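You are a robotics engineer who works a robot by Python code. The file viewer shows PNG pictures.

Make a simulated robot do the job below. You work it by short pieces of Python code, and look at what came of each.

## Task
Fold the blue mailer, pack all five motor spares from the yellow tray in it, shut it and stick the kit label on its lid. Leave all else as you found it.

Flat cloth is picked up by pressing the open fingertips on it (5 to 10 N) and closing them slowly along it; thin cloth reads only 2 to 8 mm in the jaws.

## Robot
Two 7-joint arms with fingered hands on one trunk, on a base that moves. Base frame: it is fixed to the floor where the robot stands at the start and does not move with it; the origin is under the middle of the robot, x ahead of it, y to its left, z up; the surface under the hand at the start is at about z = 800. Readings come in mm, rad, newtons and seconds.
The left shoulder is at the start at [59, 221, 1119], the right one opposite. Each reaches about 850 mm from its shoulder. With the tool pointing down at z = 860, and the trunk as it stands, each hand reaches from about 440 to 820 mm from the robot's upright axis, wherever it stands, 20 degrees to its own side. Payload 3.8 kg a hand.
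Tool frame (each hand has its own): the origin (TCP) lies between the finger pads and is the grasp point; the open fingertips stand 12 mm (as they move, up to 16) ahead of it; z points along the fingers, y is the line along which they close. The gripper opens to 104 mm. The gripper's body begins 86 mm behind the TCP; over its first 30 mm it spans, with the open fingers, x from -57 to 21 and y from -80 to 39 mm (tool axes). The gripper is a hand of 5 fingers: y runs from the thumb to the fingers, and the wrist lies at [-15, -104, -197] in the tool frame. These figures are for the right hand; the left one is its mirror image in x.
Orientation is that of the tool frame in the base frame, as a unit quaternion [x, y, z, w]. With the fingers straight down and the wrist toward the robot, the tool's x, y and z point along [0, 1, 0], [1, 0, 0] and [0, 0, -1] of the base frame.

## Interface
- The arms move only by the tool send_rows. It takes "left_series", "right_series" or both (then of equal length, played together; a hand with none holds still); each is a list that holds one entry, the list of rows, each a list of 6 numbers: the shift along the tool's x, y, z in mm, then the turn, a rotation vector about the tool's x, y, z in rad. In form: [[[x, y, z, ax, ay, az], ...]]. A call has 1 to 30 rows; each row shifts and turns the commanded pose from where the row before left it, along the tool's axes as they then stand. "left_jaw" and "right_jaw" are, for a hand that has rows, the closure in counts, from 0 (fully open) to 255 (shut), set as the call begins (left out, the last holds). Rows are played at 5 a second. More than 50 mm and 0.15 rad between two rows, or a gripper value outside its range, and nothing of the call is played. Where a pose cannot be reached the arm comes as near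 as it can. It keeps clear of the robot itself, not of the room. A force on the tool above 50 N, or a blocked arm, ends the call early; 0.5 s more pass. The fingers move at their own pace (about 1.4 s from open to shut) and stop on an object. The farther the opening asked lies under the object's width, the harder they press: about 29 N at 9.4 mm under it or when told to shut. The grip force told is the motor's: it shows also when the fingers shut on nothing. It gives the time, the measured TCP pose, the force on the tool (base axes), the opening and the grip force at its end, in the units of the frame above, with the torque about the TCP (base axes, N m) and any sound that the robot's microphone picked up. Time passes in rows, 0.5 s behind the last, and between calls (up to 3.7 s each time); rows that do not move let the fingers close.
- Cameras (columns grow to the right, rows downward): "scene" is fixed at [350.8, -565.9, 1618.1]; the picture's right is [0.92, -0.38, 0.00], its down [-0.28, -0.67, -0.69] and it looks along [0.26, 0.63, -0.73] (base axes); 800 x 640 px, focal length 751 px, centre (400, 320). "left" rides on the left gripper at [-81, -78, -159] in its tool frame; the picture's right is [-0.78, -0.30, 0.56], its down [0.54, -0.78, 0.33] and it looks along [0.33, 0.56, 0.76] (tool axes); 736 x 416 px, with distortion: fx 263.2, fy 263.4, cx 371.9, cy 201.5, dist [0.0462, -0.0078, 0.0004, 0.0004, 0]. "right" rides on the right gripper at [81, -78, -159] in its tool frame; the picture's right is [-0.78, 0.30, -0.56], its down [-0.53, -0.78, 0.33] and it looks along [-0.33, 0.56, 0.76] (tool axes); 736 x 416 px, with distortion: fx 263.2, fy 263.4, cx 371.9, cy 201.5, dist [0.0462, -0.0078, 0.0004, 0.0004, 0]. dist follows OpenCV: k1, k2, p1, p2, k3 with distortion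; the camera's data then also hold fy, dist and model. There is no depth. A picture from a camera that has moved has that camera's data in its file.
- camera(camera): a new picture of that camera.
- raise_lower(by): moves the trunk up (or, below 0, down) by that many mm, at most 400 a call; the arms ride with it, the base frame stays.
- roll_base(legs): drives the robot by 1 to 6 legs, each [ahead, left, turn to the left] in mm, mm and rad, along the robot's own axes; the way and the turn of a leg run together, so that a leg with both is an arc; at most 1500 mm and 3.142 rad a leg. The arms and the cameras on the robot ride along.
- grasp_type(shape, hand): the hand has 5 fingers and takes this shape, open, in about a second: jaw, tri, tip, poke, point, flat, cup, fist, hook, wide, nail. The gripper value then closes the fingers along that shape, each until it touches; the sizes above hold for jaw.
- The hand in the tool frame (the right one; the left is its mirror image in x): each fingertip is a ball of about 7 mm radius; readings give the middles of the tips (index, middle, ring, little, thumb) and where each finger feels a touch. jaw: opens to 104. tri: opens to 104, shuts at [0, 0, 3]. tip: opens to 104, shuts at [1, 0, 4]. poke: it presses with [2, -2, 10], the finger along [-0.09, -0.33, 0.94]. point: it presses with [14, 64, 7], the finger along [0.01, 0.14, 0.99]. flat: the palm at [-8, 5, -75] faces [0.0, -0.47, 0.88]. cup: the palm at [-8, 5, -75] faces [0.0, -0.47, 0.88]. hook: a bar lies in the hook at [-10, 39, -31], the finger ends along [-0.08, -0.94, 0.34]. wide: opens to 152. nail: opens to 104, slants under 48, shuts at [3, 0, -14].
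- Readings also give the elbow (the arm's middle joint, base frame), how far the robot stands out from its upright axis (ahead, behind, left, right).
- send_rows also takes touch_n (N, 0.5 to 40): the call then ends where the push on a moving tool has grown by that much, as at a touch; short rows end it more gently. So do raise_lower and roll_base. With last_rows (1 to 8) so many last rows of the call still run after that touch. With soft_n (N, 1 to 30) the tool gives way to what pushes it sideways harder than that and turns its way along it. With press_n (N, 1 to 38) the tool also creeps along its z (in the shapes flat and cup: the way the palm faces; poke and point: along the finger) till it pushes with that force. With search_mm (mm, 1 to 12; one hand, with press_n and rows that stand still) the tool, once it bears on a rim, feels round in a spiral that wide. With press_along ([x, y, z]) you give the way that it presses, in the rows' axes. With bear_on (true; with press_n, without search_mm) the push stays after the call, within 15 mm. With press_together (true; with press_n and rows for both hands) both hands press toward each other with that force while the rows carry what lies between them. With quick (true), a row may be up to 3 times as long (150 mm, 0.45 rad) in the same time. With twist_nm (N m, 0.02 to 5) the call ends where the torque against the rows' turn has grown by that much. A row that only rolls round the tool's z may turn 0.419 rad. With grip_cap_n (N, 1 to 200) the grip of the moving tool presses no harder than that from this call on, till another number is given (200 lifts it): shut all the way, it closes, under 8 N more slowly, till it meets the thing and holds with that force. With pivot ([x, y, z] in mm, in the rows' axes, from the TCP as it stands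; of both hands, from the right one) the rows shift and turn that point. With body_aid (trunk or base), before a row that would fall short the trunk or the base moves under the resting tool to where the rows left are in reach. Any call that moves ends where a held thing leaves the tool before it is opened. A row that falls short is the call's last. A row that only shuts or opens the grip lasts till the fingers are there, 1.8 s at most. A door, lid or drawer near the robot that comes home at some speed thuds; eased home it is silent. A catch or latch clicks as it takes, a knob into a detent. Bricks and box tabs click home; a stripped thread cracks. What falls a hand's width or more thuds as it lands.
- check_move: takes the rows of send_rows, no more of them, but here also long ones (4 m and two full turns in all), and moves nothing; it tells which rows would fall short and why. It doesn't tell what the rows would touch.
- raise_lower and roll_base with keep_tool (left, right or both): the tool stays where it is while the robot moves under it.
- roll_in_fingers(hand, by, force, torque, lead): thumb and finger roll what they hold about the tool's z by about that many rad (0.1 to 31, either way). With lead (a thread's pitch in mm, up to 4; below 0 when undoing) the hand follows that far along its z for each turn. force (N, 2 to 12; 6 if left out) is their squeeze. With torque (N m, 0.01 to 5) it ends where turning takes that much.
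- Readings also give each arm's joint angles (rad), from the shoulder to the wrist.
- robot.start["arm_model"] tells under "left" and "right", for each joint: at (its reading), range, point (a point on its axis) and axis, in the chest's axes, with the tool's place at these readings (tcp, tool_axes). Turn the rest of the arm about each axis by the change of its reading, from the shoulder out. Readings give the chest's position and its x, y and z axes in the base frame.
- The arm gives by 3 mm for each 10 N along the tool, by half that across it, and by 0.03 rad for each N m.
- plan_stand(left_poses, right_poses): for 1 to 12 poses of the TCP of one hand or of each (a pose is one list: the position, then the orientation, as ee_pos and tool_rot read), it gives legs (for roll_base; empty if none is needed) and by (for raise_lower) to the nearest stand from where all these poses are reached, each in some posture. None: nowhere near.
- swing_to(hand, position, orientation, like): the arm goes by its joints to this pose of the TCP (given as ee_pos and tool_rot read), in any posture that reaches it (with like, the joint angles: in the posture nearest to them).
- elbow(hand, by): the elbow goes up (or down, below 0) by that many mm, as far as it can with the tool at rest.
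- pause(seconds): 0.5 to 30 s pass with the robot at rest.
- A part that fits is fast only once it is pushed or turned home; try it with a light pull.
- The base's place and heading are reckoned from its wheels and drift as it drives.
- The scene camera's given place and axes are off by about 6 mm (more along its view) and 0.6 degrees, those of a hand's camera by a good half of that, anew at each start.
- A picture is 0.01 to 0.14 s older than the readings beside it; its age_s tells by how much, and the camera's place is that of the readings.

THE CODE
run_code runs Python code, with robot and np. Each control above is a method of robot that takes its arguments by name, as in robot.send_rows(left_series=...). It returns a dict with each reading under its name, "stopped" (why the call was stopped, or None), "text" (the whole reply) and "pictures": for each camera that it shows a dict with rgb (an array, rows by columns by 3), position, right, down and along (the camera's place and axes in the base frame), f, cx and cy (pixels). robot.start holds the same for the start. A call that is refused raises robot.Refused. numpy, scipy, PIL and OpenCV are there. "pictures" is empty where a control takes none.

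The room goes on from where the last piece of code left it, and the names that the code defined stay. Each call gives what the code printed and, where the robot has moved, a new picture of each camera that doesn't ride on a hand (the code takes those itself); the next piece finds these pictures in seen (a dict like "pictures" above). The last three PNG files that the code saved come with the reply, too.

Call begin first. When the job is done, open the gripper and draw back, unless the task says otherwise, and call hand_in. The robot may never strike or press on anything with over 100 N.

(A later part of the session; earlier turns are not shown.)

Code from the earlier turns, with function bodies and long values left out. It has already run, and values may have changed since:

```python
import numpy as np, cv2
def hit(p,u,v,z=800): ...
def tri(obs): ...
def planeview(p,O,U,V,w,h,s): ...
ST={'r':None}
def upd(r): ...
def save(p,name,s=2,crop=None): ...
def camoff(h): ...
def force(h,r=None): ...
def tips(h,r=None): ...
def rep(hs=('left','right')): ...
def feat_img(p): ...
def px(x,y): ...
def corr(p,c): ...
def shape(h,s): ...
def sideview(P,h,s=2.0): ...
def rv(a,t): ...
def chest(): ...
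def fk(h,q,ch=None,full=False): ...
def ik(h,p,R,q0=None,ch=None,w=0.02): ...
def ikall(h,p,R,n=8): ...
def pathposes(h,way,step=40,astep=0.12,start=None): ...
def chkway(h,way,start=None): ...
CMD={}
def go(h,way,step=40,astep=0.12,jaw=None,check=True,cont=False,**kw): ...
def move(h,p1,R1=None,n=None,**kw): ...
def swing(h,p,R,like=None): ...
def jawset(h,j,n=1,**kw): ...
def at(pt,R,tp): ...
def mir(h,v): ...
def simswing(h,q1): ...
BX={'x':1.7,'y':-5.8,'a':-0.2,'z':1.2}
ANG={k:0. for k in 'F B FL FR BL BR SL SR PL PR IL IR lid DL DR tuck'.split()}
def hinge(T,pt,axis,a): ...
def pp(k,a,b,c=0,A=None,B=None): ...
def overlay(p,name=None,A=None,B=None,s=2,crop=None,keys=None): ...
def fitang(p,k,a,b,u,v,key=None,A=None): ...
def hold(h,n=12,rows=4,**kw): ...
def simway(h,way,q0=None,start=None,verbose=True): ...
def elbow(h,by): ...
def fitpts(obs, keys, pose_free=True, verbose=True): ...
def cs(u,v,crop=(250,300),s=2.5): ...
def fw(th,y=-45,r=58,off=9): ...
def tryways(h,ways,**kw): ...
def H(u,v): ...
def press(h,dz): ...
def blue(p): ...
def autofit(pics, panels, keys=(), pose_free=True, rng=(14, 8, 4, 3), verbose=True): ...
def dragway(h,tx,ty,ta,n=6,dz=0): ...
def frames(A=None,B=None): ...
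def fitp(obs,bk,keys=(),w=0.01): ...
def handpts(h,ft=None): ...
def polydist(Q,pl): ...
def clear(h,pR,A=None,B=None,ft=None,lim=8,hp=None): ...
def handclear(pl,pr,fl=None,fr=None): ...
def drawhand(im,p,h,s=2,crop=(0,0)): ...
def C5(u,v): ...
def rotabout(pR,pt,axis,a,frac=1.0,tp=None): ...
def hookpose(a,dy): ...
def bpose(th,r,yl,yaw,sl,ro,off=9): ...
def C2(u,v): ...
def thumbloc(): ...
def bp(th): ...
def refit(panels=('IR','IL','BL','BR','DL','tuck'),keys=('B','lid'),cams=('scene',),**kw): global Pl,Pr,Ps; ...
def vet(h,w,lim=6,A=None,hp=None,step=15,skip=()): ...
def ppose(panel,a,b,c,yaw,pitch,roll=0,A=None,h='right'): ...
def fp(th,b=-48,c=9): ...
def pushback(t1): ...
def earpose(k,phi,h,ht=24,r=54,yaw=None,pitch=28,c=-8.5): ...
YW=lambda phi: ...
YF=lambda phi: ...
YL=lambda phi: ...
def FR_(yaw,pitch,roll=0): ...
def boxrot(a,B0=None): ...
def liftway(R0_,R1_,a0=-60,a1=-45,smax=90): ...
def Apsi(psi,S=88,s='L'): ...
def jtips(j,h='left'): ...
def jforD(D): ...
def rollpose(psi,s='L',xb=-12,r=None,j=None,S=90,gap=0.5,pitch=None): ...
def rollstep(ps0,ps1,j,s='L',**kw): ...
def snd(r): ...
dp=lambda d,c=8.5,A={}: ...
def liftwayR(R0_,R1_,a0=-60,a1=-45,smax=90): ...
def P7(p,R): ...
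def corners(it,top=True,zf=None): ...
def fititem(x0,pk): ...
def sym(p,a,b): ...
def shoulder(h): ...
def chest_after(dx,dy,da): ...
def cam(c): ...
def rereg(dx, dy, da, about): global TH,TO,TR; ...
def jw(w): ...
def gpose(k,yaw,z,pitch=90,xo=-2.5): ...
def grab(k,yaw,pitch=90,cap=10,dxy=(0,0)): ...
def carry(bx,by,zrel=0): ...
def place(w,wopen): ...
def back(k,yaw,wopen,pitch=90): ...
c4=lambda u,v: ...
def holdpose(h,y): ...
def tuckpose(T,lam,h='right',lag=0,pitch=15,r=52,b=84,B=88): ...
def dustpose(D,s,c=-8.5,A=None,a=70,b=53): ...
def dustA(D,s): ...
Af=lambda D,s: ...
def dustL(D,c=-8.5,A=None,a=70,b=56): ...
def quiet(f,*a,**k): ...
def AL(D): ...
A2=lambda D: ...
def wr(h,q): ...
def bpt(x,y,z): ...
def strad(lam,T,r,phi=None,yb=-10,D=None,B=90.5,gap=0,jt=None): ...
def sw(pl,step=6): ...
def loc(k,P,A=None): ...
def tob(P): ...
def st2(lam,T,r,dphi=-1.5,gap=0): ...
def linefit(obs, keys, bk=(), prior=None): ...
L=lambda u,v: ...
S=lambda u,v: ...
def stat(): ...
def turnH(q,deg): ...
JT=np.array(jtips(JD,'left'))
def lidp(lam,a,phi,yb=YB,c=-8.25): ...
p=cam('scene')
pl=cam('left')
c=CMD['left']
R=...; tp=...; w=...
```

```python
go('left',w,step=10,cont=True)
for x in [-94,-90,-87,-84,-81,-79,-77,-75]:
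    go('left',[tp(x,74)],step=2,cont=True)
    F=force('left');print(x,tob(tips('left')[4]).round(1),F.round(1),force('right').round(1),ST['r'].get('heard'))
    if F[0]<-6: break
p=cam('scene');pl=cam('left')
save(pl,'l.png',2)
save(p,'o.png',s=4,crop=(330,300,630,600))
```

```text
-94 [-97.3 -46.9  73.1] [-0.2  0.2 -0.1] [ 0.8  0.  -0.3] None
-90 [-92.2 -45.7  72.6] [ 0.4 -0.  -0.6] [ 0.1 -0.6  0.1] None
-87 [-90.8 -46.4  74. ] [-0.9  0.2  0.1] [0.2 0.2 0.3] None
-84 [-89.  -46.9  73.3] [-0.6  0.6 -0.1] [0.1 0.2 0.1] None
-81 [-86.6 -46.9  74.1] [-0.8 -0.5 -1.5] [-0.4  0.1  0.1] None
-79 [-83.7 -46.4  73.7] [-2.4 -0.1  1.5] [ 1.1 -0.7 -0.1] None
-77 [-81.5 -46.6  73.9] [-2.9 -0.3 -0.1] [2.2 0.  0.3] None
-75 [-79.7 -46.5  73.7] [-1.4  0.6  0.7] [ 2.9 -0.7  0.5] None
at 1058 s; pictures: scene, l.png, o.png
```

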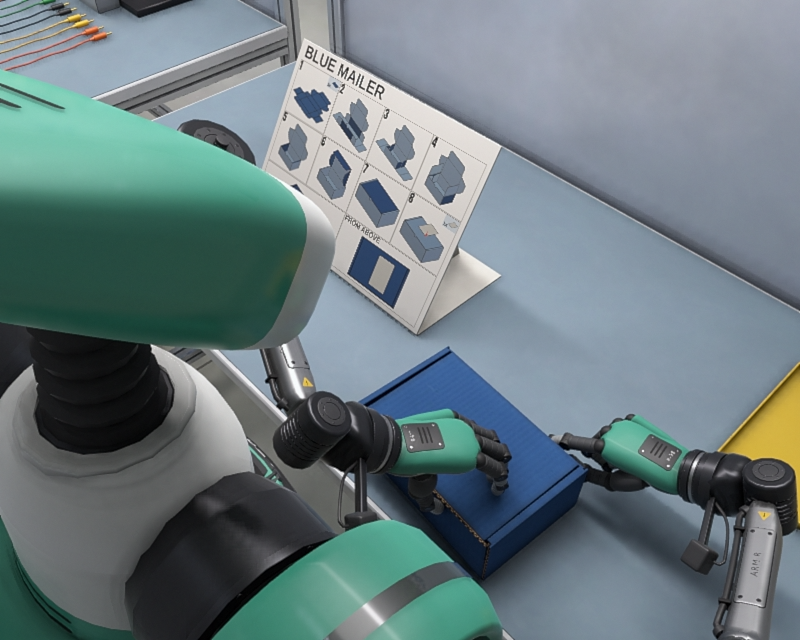

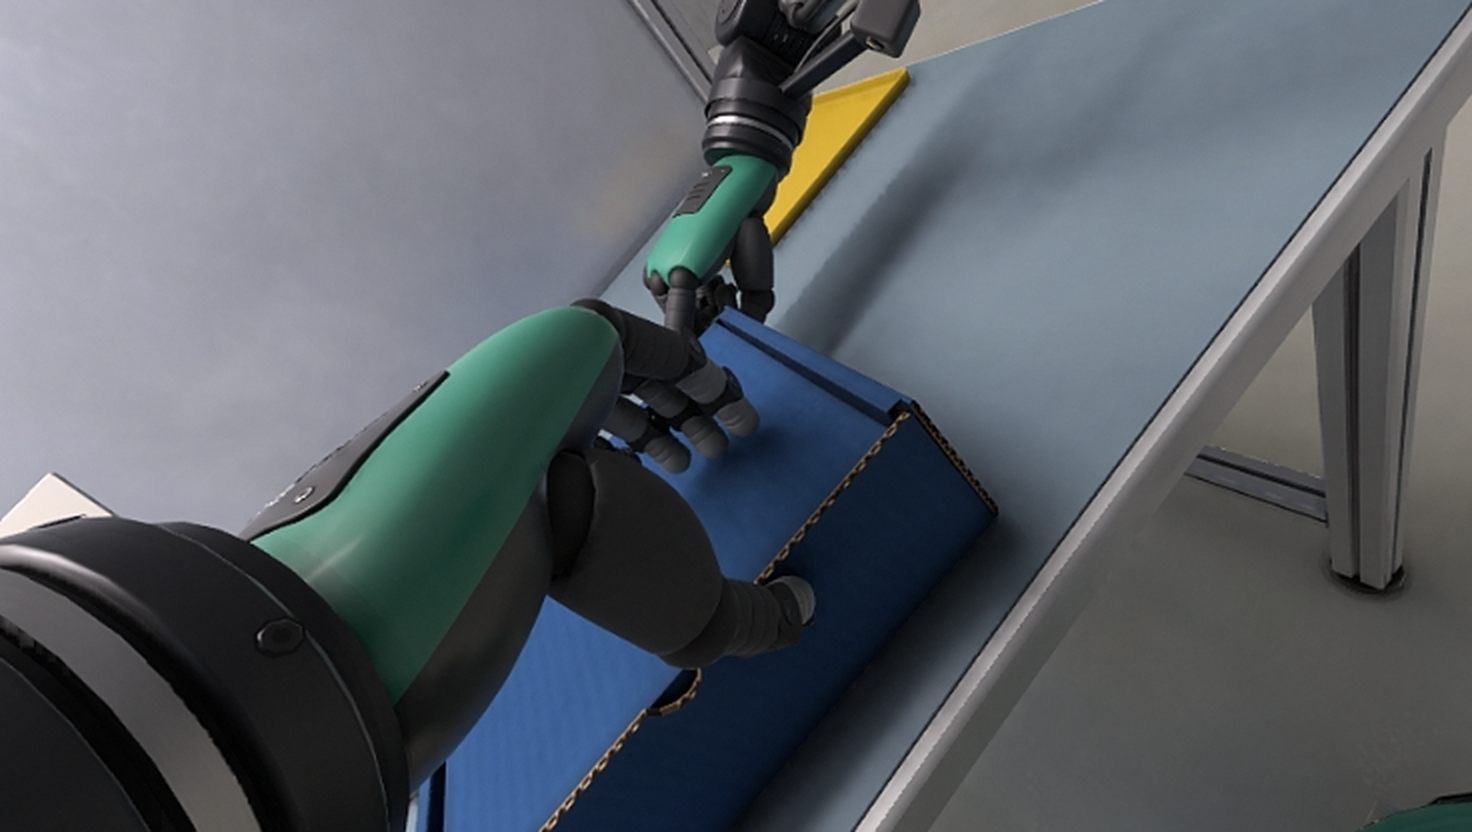

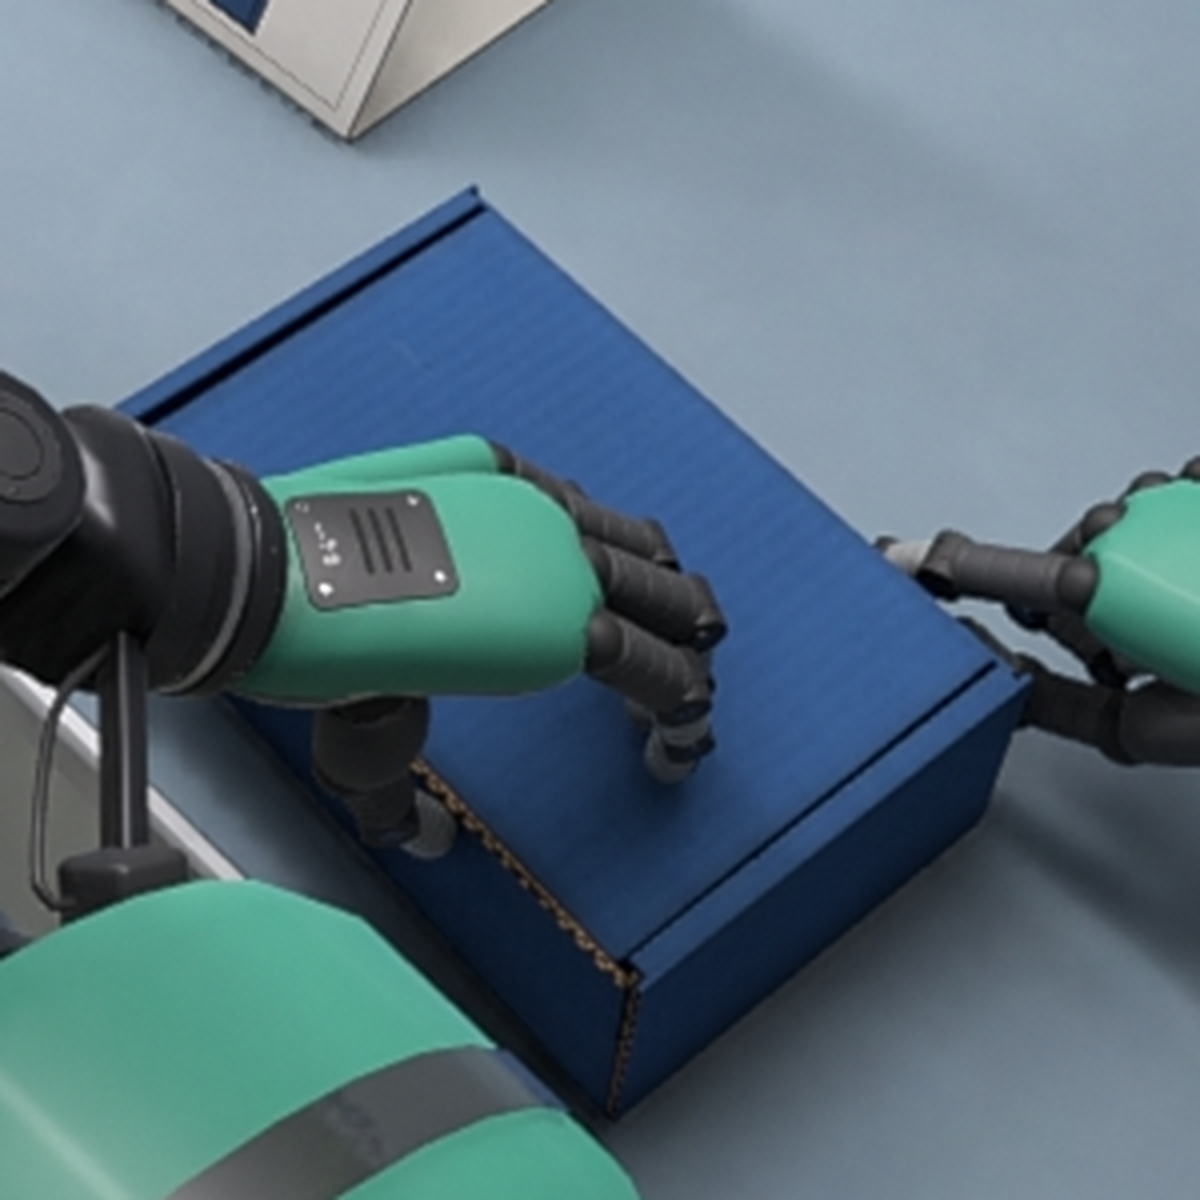

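```python
go('left',[tp(-72.5,74)],step=1.5,cont=True)
print(force('left').round(1),force('right').round(1))
go('left',[tp(-98,74)],step=4,cont=True)
w=[at(bpt(-100,-45,105),FR_(BX['a']-25,78),JT[4]),(np.array([10,0,150.]),FR_(-40,78)),(np.array([40,120,200.]),FR_(-55,70))]
print(chkway('left',w))
go('left',w,step=25,cont=True)
c=CMD['right']
w=[(c[0]+np.array([12,-5,0]),c[1]),(c[0]+np.array([16,-70,30]),c[1]),(np.array([90,-270,130.]),FR_(75,62))]
go('right',w,step=20,cont=True)
upd(robot.pause(seconds=5))
rep()
p=cam('scene');pl=cam('left');pr=cam('right')
save(pl,'l.png',2);save(pr,'r.png',2)
save(p,'o.png',s=4,crop=(330,300,630,600))
```

```text
[-3.7 -0.2 -1.6] [ 2.9  0.2 -0.2]
(True, 'every row is in reach')
left p [ 38.1 119.2 199.3] F [-0.  0.  0.] w 54.7 g 0.0 q [ 1.99  1.4  -2.08  2.3   1.64 -0.41 -0.17] elb [-268.  497.  410.]
   tips [[52.8, 88.0, 207.0], [67.5, 97.5, 207.3], [79.7, 107.8, 211.0], [91.5, 119.2, 223.7], [19.9, 145.6, 183.6]]
right p [  91.2 -269.   130.6] F [-0.   0.1  0. ] w 96.1 g 0.1 q [ 0.52  1.16 -0.54  1.57 -0.83  1.11  1.72] elb [-270. -492.  288.]
   tips [[92.7, -211.5, 159.6], [91.7, -303.1, 177.6], [105.8, -311.8, 181.7], [116.4, -318.1, 185.0], [77.3, -250.1, 168.4]]
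at 1072 s; pictures: scene, l.png, r.png, o.png
```

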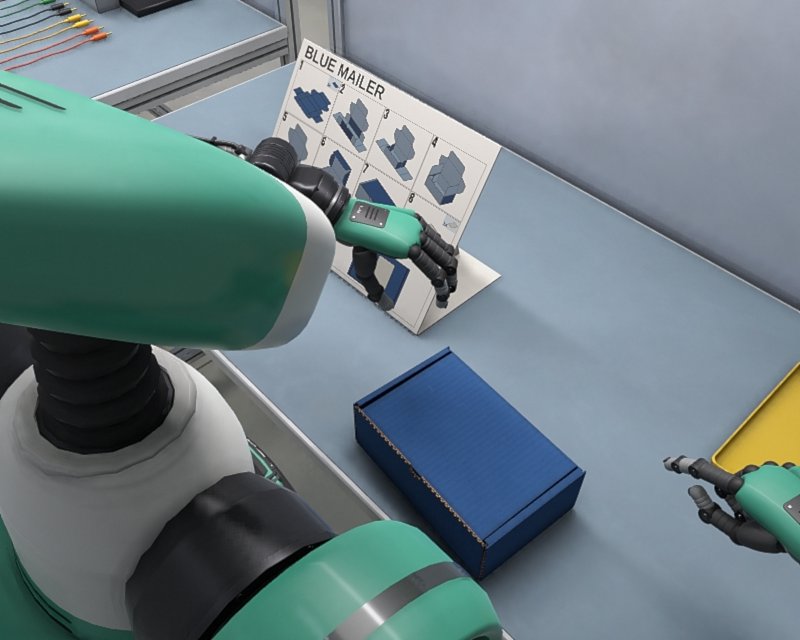

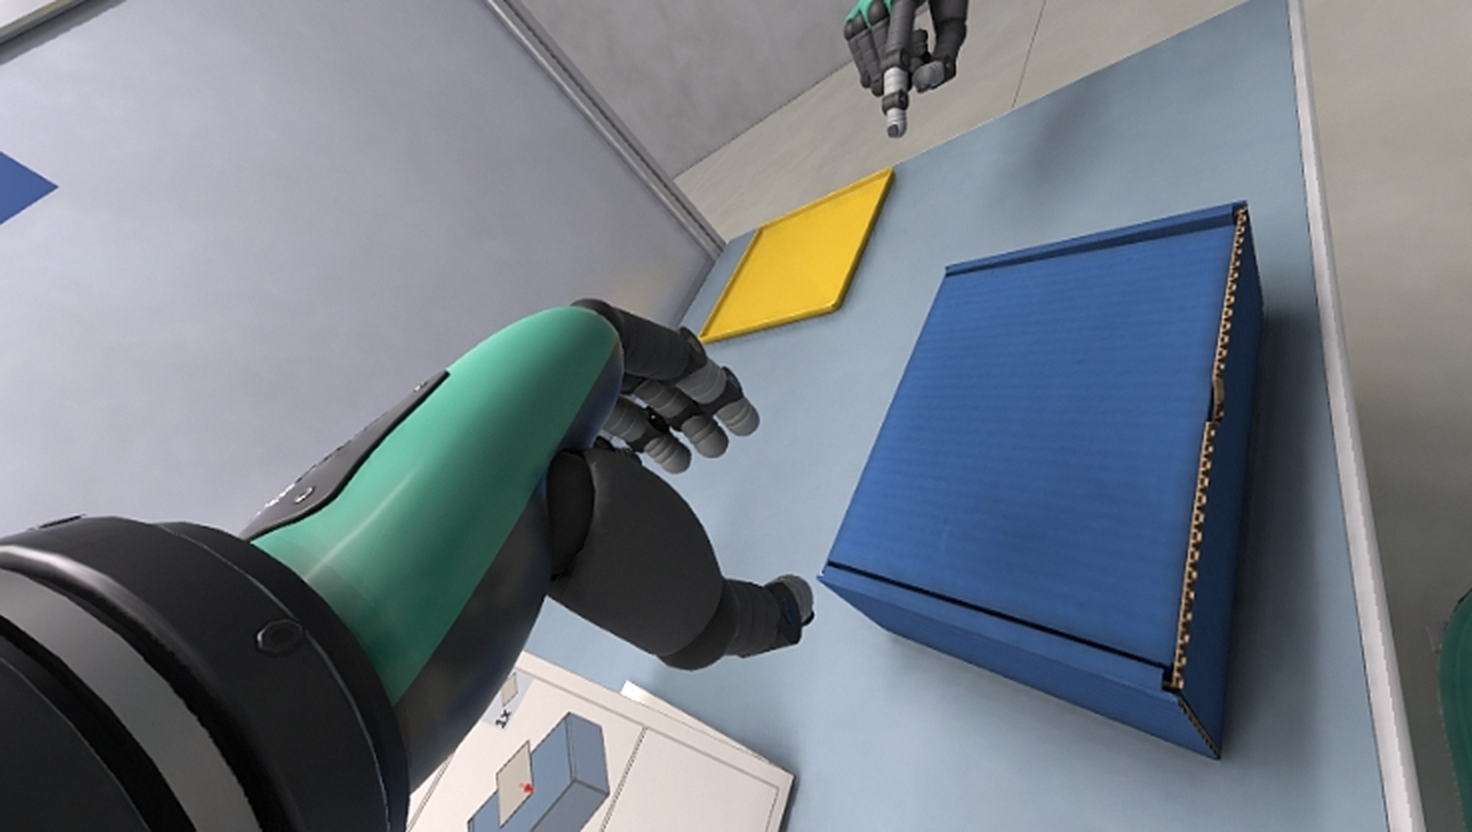

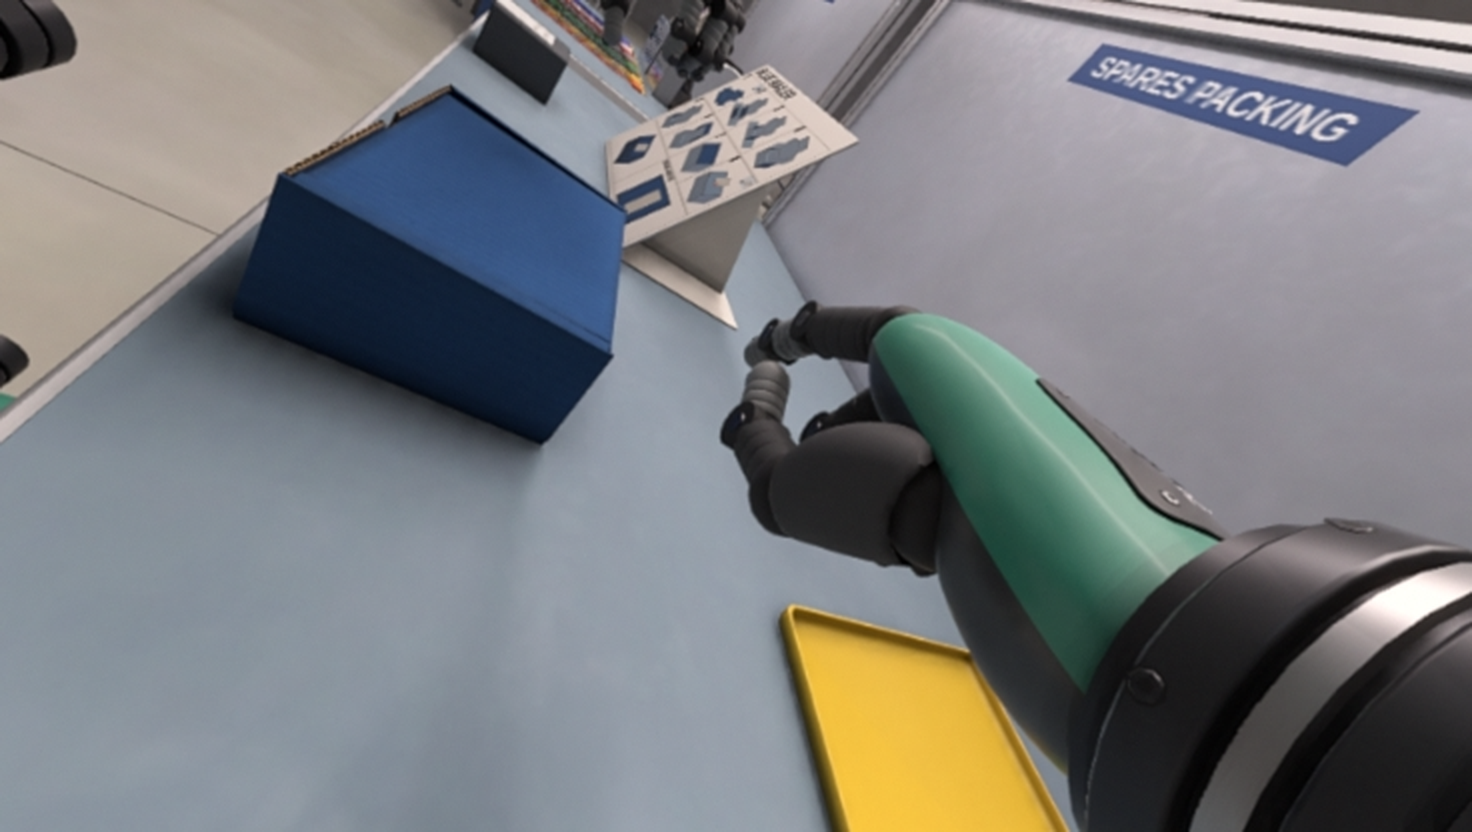

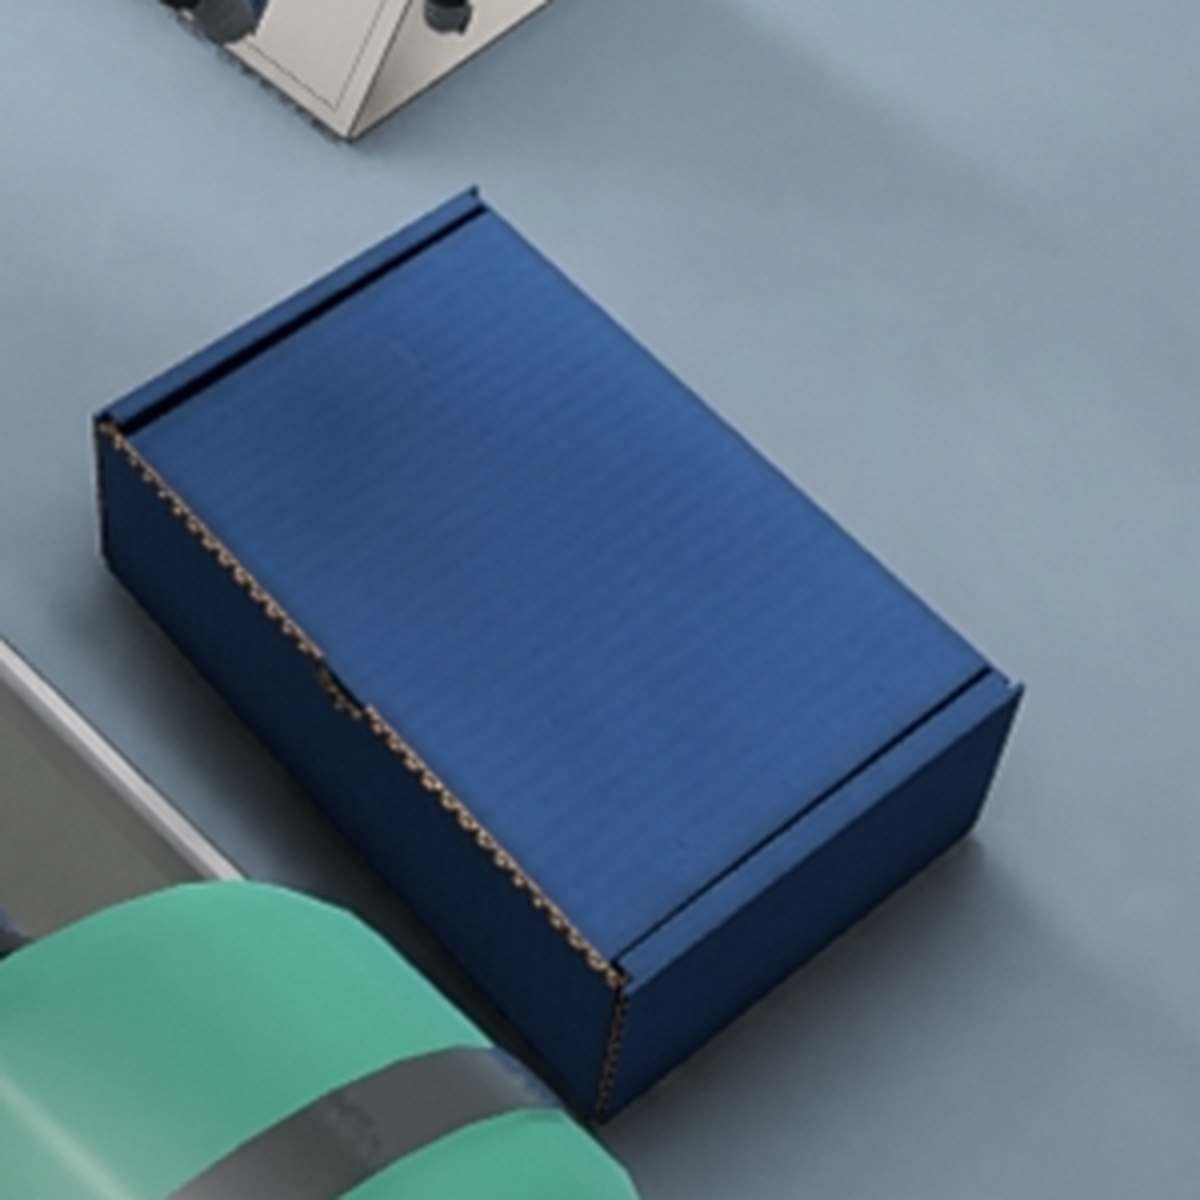

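```python
ANG.update({'lid':91.3,'tuck':90,'F':89.5,'DL':88,'DR':88})
print(hit(pr,*H(547,103),0).round(),hit(pr,*H(474,52),0).round())
print(hit(p,262,205,0).round())
```

```text
[ 32. 627.   0.] [-78. 611.   0.]
[148. 616.   0.]
at 1072 s; pictures: none, as the robot has not moved
```

```python
def poseinfo(h,q):
    R=q[1];z=R[:,2]
    return 'tcp',q[0].round(),'yaw',round(np.degrees(np.arctan2(z[1],z[0]))),'pit',round(np.degrees(np.arcsin(-z[2]))),'wr',wr(h,q).round(),round(np.linalg.norm(wr(h,q)-shoulder(h)))
def camof(h,q):
    return q[0]+q[1]@camoff(h)
AL_=np.array([0.33,0.56,0.76])
for name,q in {'sign':(np.array([60,480,170.]),FR_(-5,75)),'disp':(np.array([10,640,170.]),FR_(25,95))}.items():
    c=camof('left',q);d=q[1]@AL_
    print(name,poseinfo('left',q),c.round(),d.round(2),(c+d*(40-c[2])/d[2]).round())
w1=[(np.array([70,300,220.]),FR_(-30,75)),(np.array([60,480,170.]),FR_(-5,78))]
print(vet('left',w1,lim=40))
```

```text
sign ('tcp', array([ 60., 480., 170.]), 'yaw', -5, 'pit', 75, 'wr', array([-90., 508., 333.]), 398) [-63. 409. 303.] [ 0.76  0.26 -0.59] [278. 528.  40.]
disp ('tcp', array([ 10., 640., 170.]), 'yaw', -155, 'pit', 85, 'wr', array([-75., 617., 375.]), 489) [-14. 540. 335.] [ 0.31  0.51 -0.81] [ 98. 725.  40.]
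True
at 1072 s; pictures: scene
```

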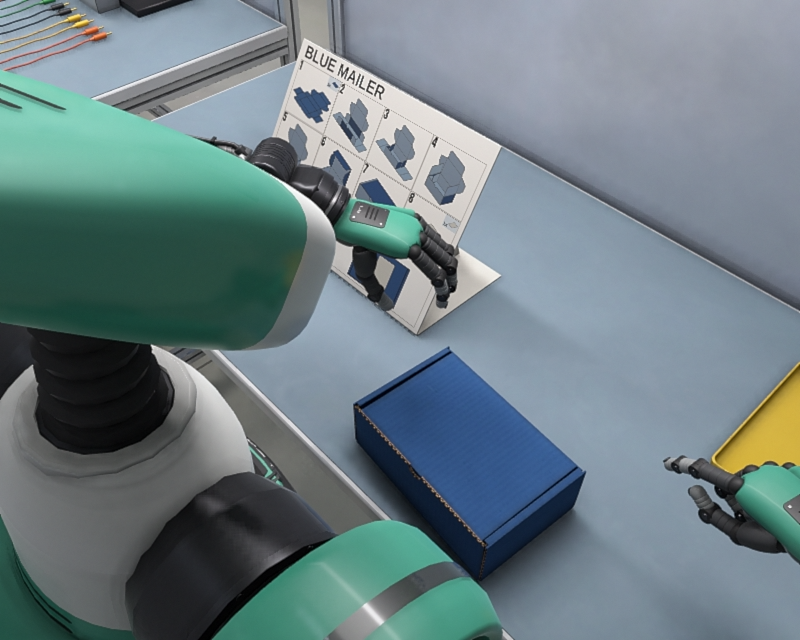

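```python
go('left',w1,step=35)
ps=cam('left');save(ps,'sign.png',2)
w2=[(np.array([40,620,170.]),FR_(10,85)),(np.array([30,720,150.]),FR_(22,88))]
print(chkway('left',w2))
go('left',w2,step=35,cont=True)
rep()
pd1=cam('left');save(pd1,'l.png',2)
```

```text
(True, 'every row is in reach')
left p [ 31.9 720.1 149.1] F [0.5 0.2 0. ] w 54.7 g 0.0 q [ 1.87  1.68 -1.88  1.16  1.73 -0.79 -0.2 ] elb [-344.  506.  377.]
   tips [[66.3, 727.6, 146.1], [60.4, 744.1, 146.1], [54.3, 758.8, 150.1], [49.6, 774.4, 162.8], [-1.0, 707.2, 143.9]]
right p [  91.2 -268.7  130.7] F [-0.3 -0.6 -0.3] w 96.1 g 0.0 q [ 0.53  1.18 -0.52  1.6  -0.82  1.11  1.74] elb [-270. -495.  284.]
   tips [[92.7, -211.2, 159.7], [91.8, -302.8, 177.7], [105.9, -311.5, 181.8], [116.4, -317.7, 185.1], [77.3, -249.8, 168.5]]
at 1077 s; pictures: scene, sign.png, l.png
```

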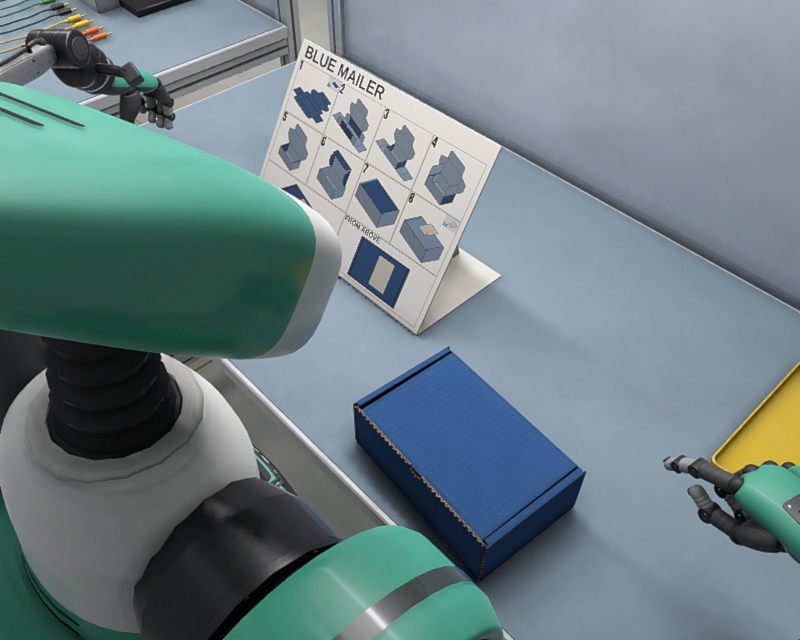

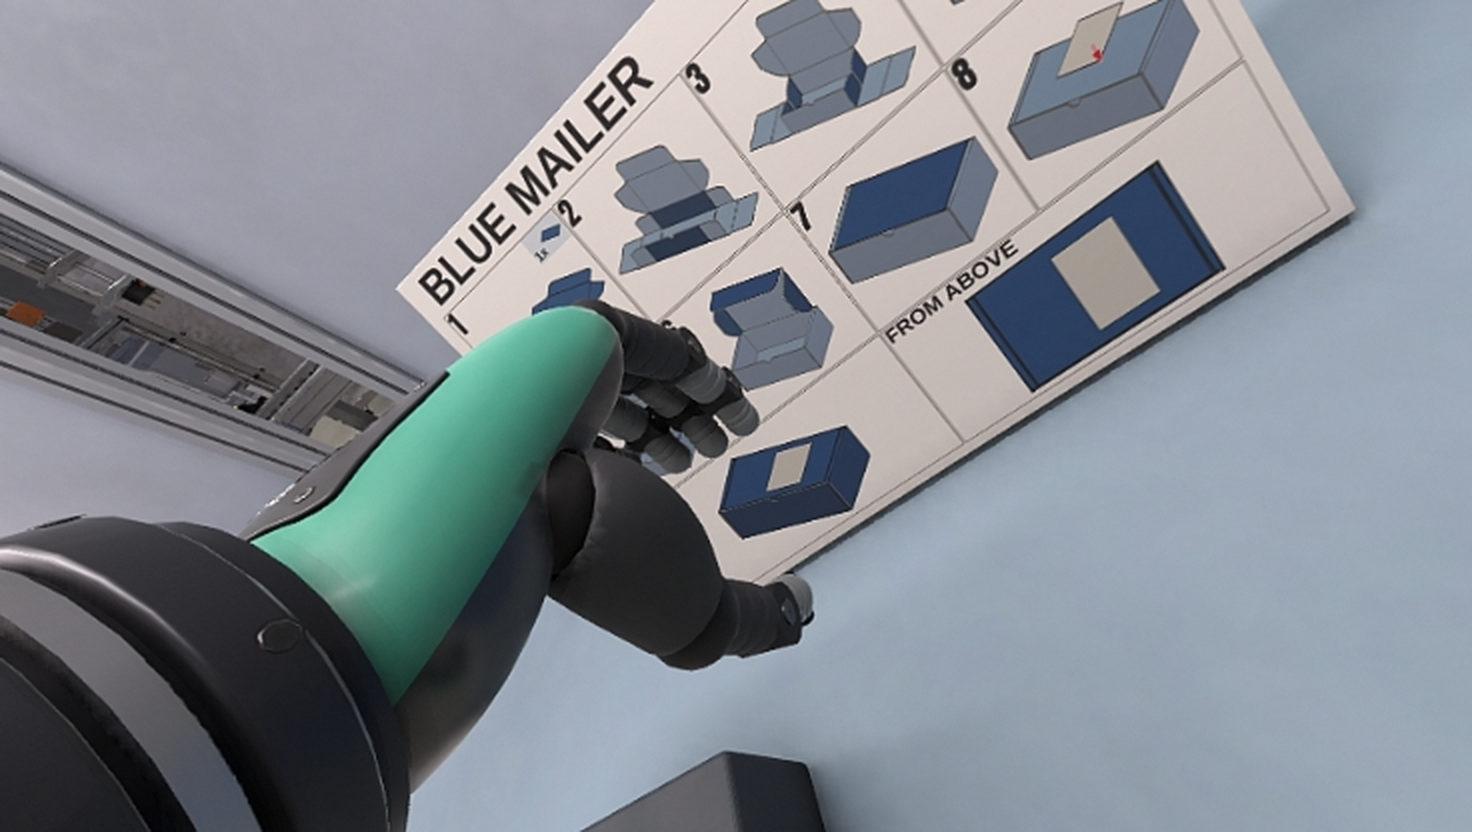

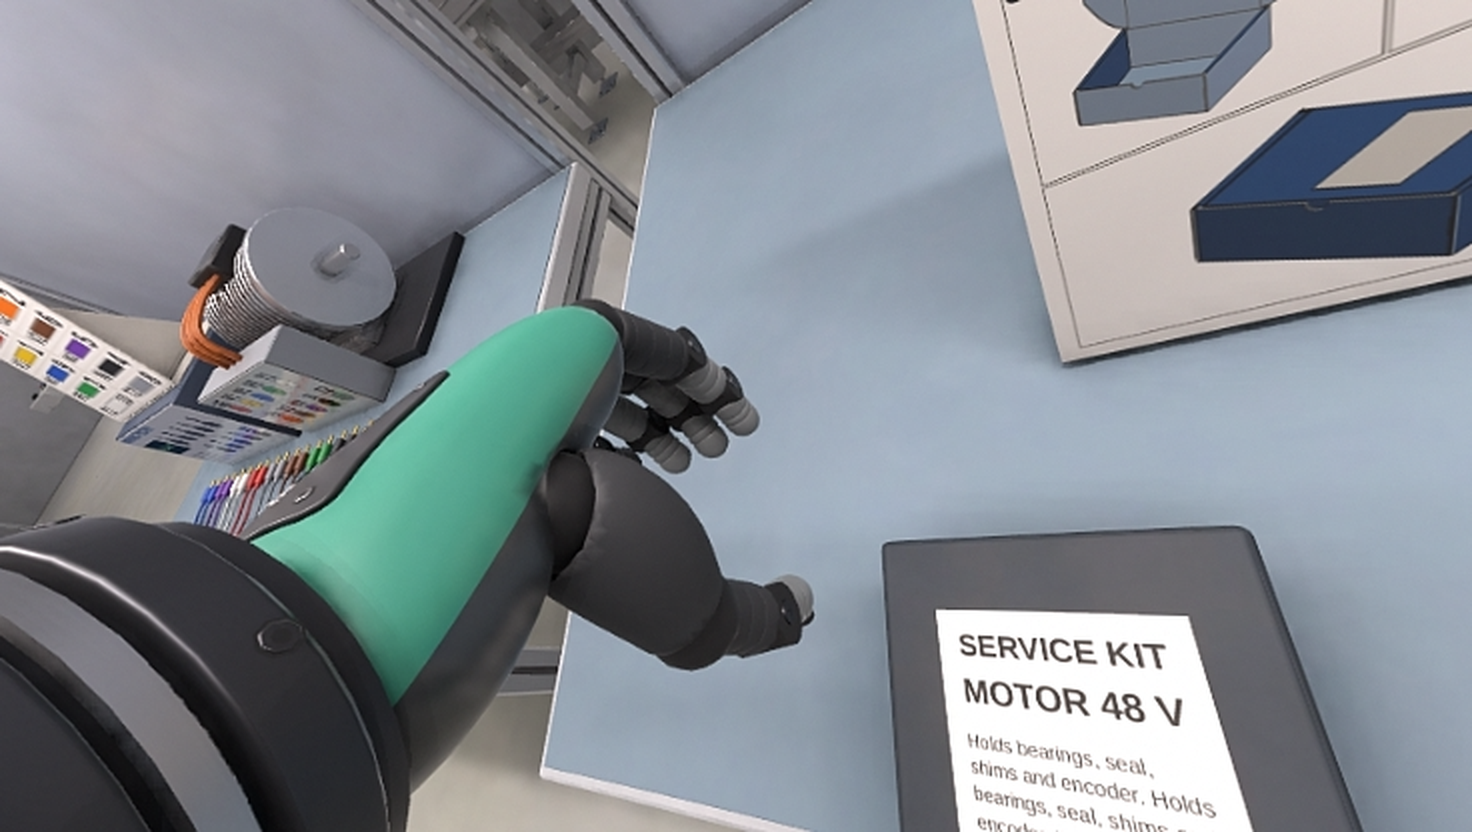

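```python
w2=[(np.array([-100,760,150.]),FR_(22,92))]
print(chkway('left',w2))
go('left',w2,step=35,cont=True)
pd2=cam('left');save(pd2,'l.png',2)
w3=[(np.array([-90,660,120.]),FR_(55,72))]
print(chkway('left',w3),camof('left',w3[0]).round())
go('left',w3,step=35,cont=True)
pd3=cam('left');save(pd3,'l3.png',2)
rep()
up=np.array([0.58,0,1]);up/=np.linalg.norm(up)
O=np.array([130,540,0.])+up*130
im=planeview(ps,O,np.array([0,-1.,0]),-up,340,135,4)
from PIL import Image
(im if isinstance(im,Image.Image) else Image.fromarray(im)).save('sign.png')
```

```text
(True, 'every row is in reach')
(True, 'every row is in reach') [-94. 513. 247.]
left p [-87.5 659.  118.2] F [-0.1  0.4 -0.1] w 54.7 g 0.1 q [ 1.96  2.27 -2.09  2.02  0.38 -0.83  1.21] elb [-505.  450.  338.]
   tips [[-62.9, 683.5, 124.8], [-76.8, 694.1, 125.2], [-90.5, 702.2, 129.1], [-104.9, 709.7, 141.8], [-106.5, 632.6, 103.5]]
right p [  91.6 -269.2  130.8] F [-0.3 -0.7  0. ] w 96.1 g 0.1 q [ 0.52  1.14 -0.54  1.56 -0.84  1.11  1.72] elb [-268. -488.  291.]
   tips [[93.0, -211.8, 159.9], [92.2, -303.4, 177.8], [106.3, -312.0, 181.8], [116.8, -318.3, 185.2], [77.7, -250.4, 168.7]]
at 1080 s; pictures: scene, l.png, l3.png, sign.png
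```

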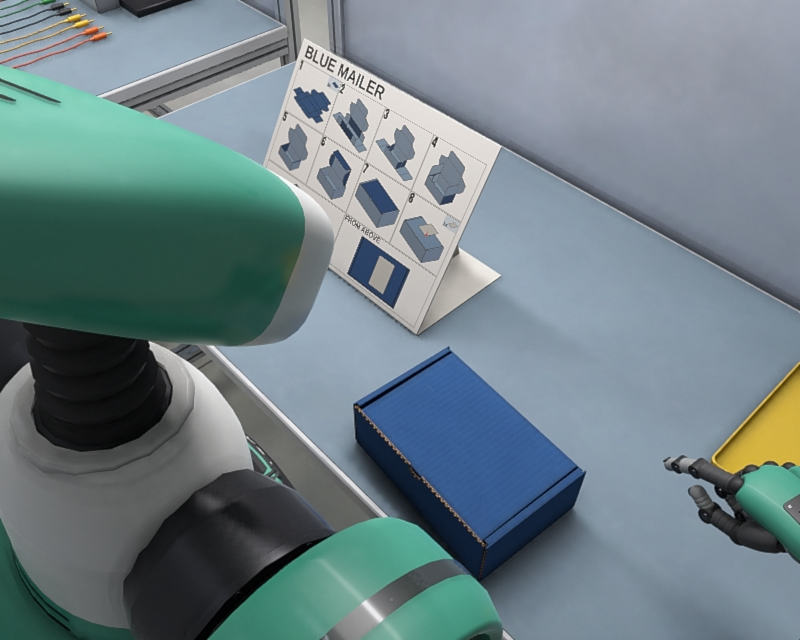

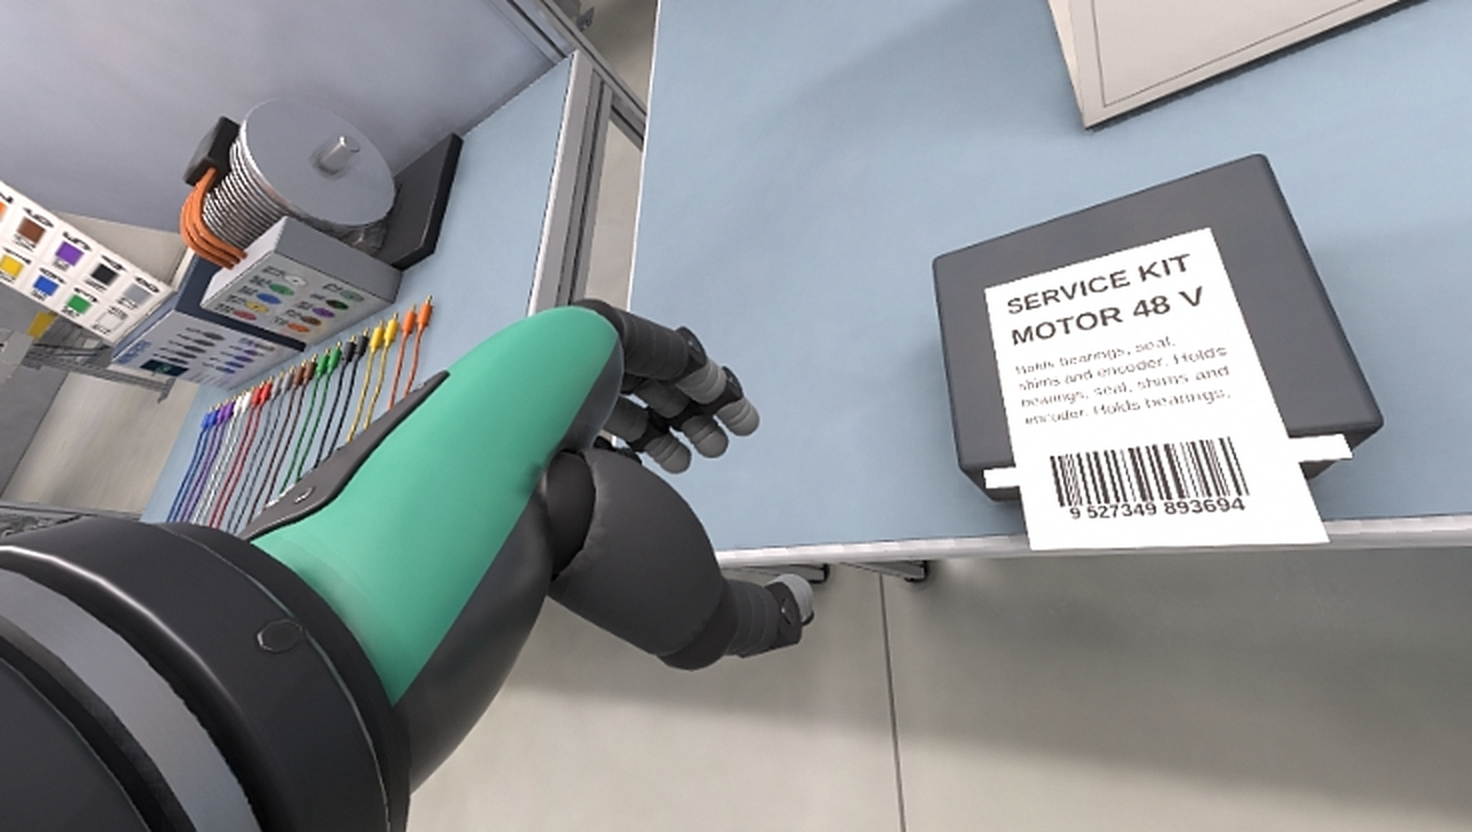

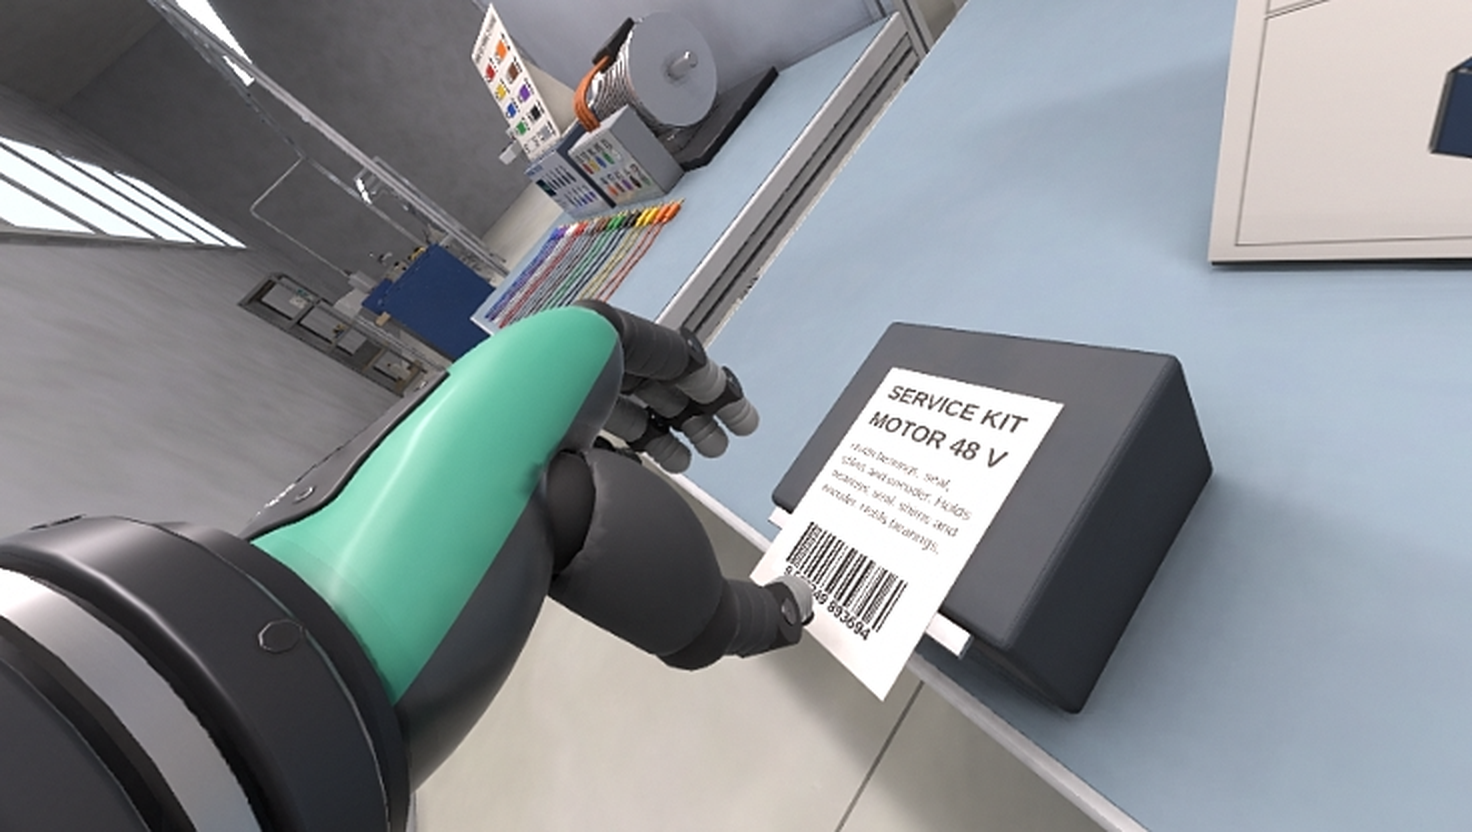

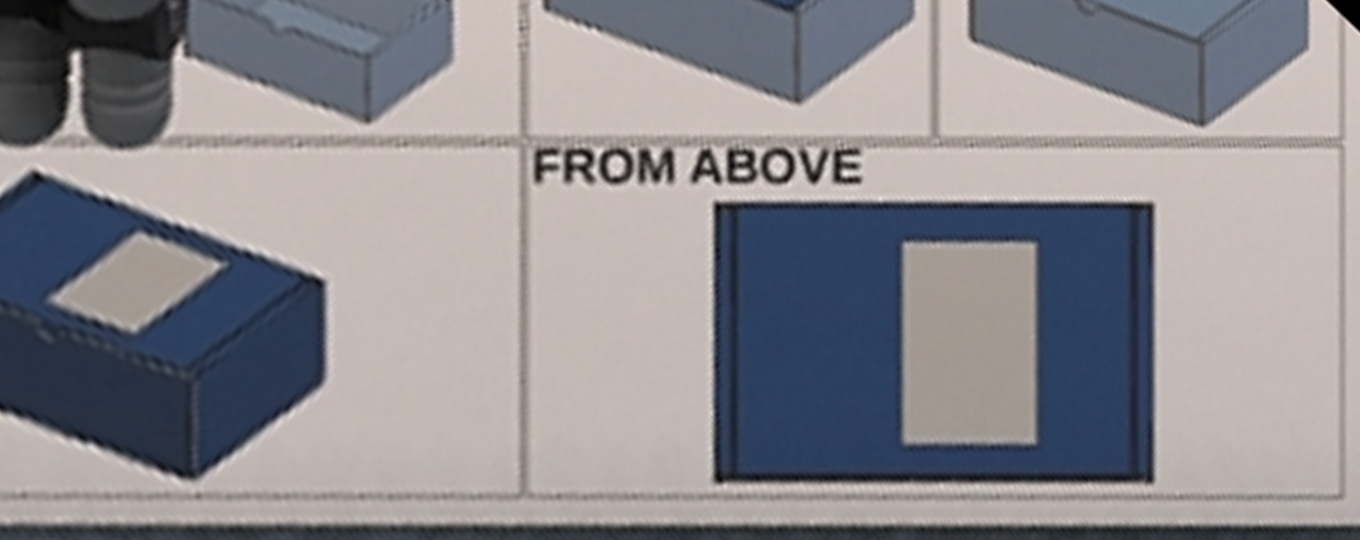

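```python
def T3(*o): 
    r=tri([(a,*H(u,v)) for a,u,v in o]);return r
LB={}
for k,o in {'TL':[(pd2,985,289),(pd3,891,367),(pd1,936,610)],'TR':[(pd2,1210,228),(pd3,1063,403),(pd1,1190,617)],'BR':[(pd2,1331,542),(pd3,882,699)],'BL':[(pd2,1030,549),(pd3,750,578)],
 'barR':[(pd2,1352,456),(pd3,960,655)],'barR0':[(pd2,1342,435),(pd3,971,636)],'barL':[(pd2,986,487),(pd3,768,519)],'dFR':[(pd2,1383,425),(pd3,1008,650)],'dBR':[(pd2,1265,156),(pd3,1175,358),(pd1,1250,528)],'dBL':[(pd2,934,262),(pd3,892,323),(pd1,883,545)]}.items():
    r=T3(*o);LB[k]=r;print(k,r if not isinstance(r,np.ndarray) else r.round(1))
save(pd3,'l3.png',5,crop=(360,220,560,380))
save(pd2,'l.png',5,crop=(460,170,710,300))
```

```text
TL (array([ -0.68280076, 678.99797271,  75.96386004]), [np.float64(0.7), np.float64(0.2), np.float64(0.7)])
TR (array([ -1.6486253 , 602.87556999,  75.4927531 ]), [np.float64(0.9), np.float64(0.4), np.float64(0.5)])
BR (array([-115.22194877,  604.21615459,   76.17847787]), [np.float64(0.7), np.float64(0.7)])
BL (array([-114.30253495,  680.6178594 ,   74.38289687]), [np.float64(0.0), np.float64(0.0)])
barR (array([-90.76475594, 592.1328275 ,  73.89400208]), [np.float64(0.5), np.float64(0.5)])
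barR0 (array([-84.22332645, 592.16283786,  73.76379946]), [np.float64(0.4), np.float64(0.4)])
barL (array([-89.56252437, 691.77635993,  74.31806724]), [np.float64(0.1), np.float64(0.1)])
dFR (array([-81.87853436, 582.76240461,  71.59134296]), [np.float64(0.6), np.float64(0.6)])
dBR (array([ 24.18131672, 581.70689783,  72.08827021]), [np.float64(1.6), np.float64(0.8), np.float64(1.2)])
dBL (array([ 25.89294186, 699.56203381,  71.75734939]), [np.float64(1.4), np.float64(0.5), np.float64(1.0)])
at 1080 s; pictures: l3.png, l.png
```

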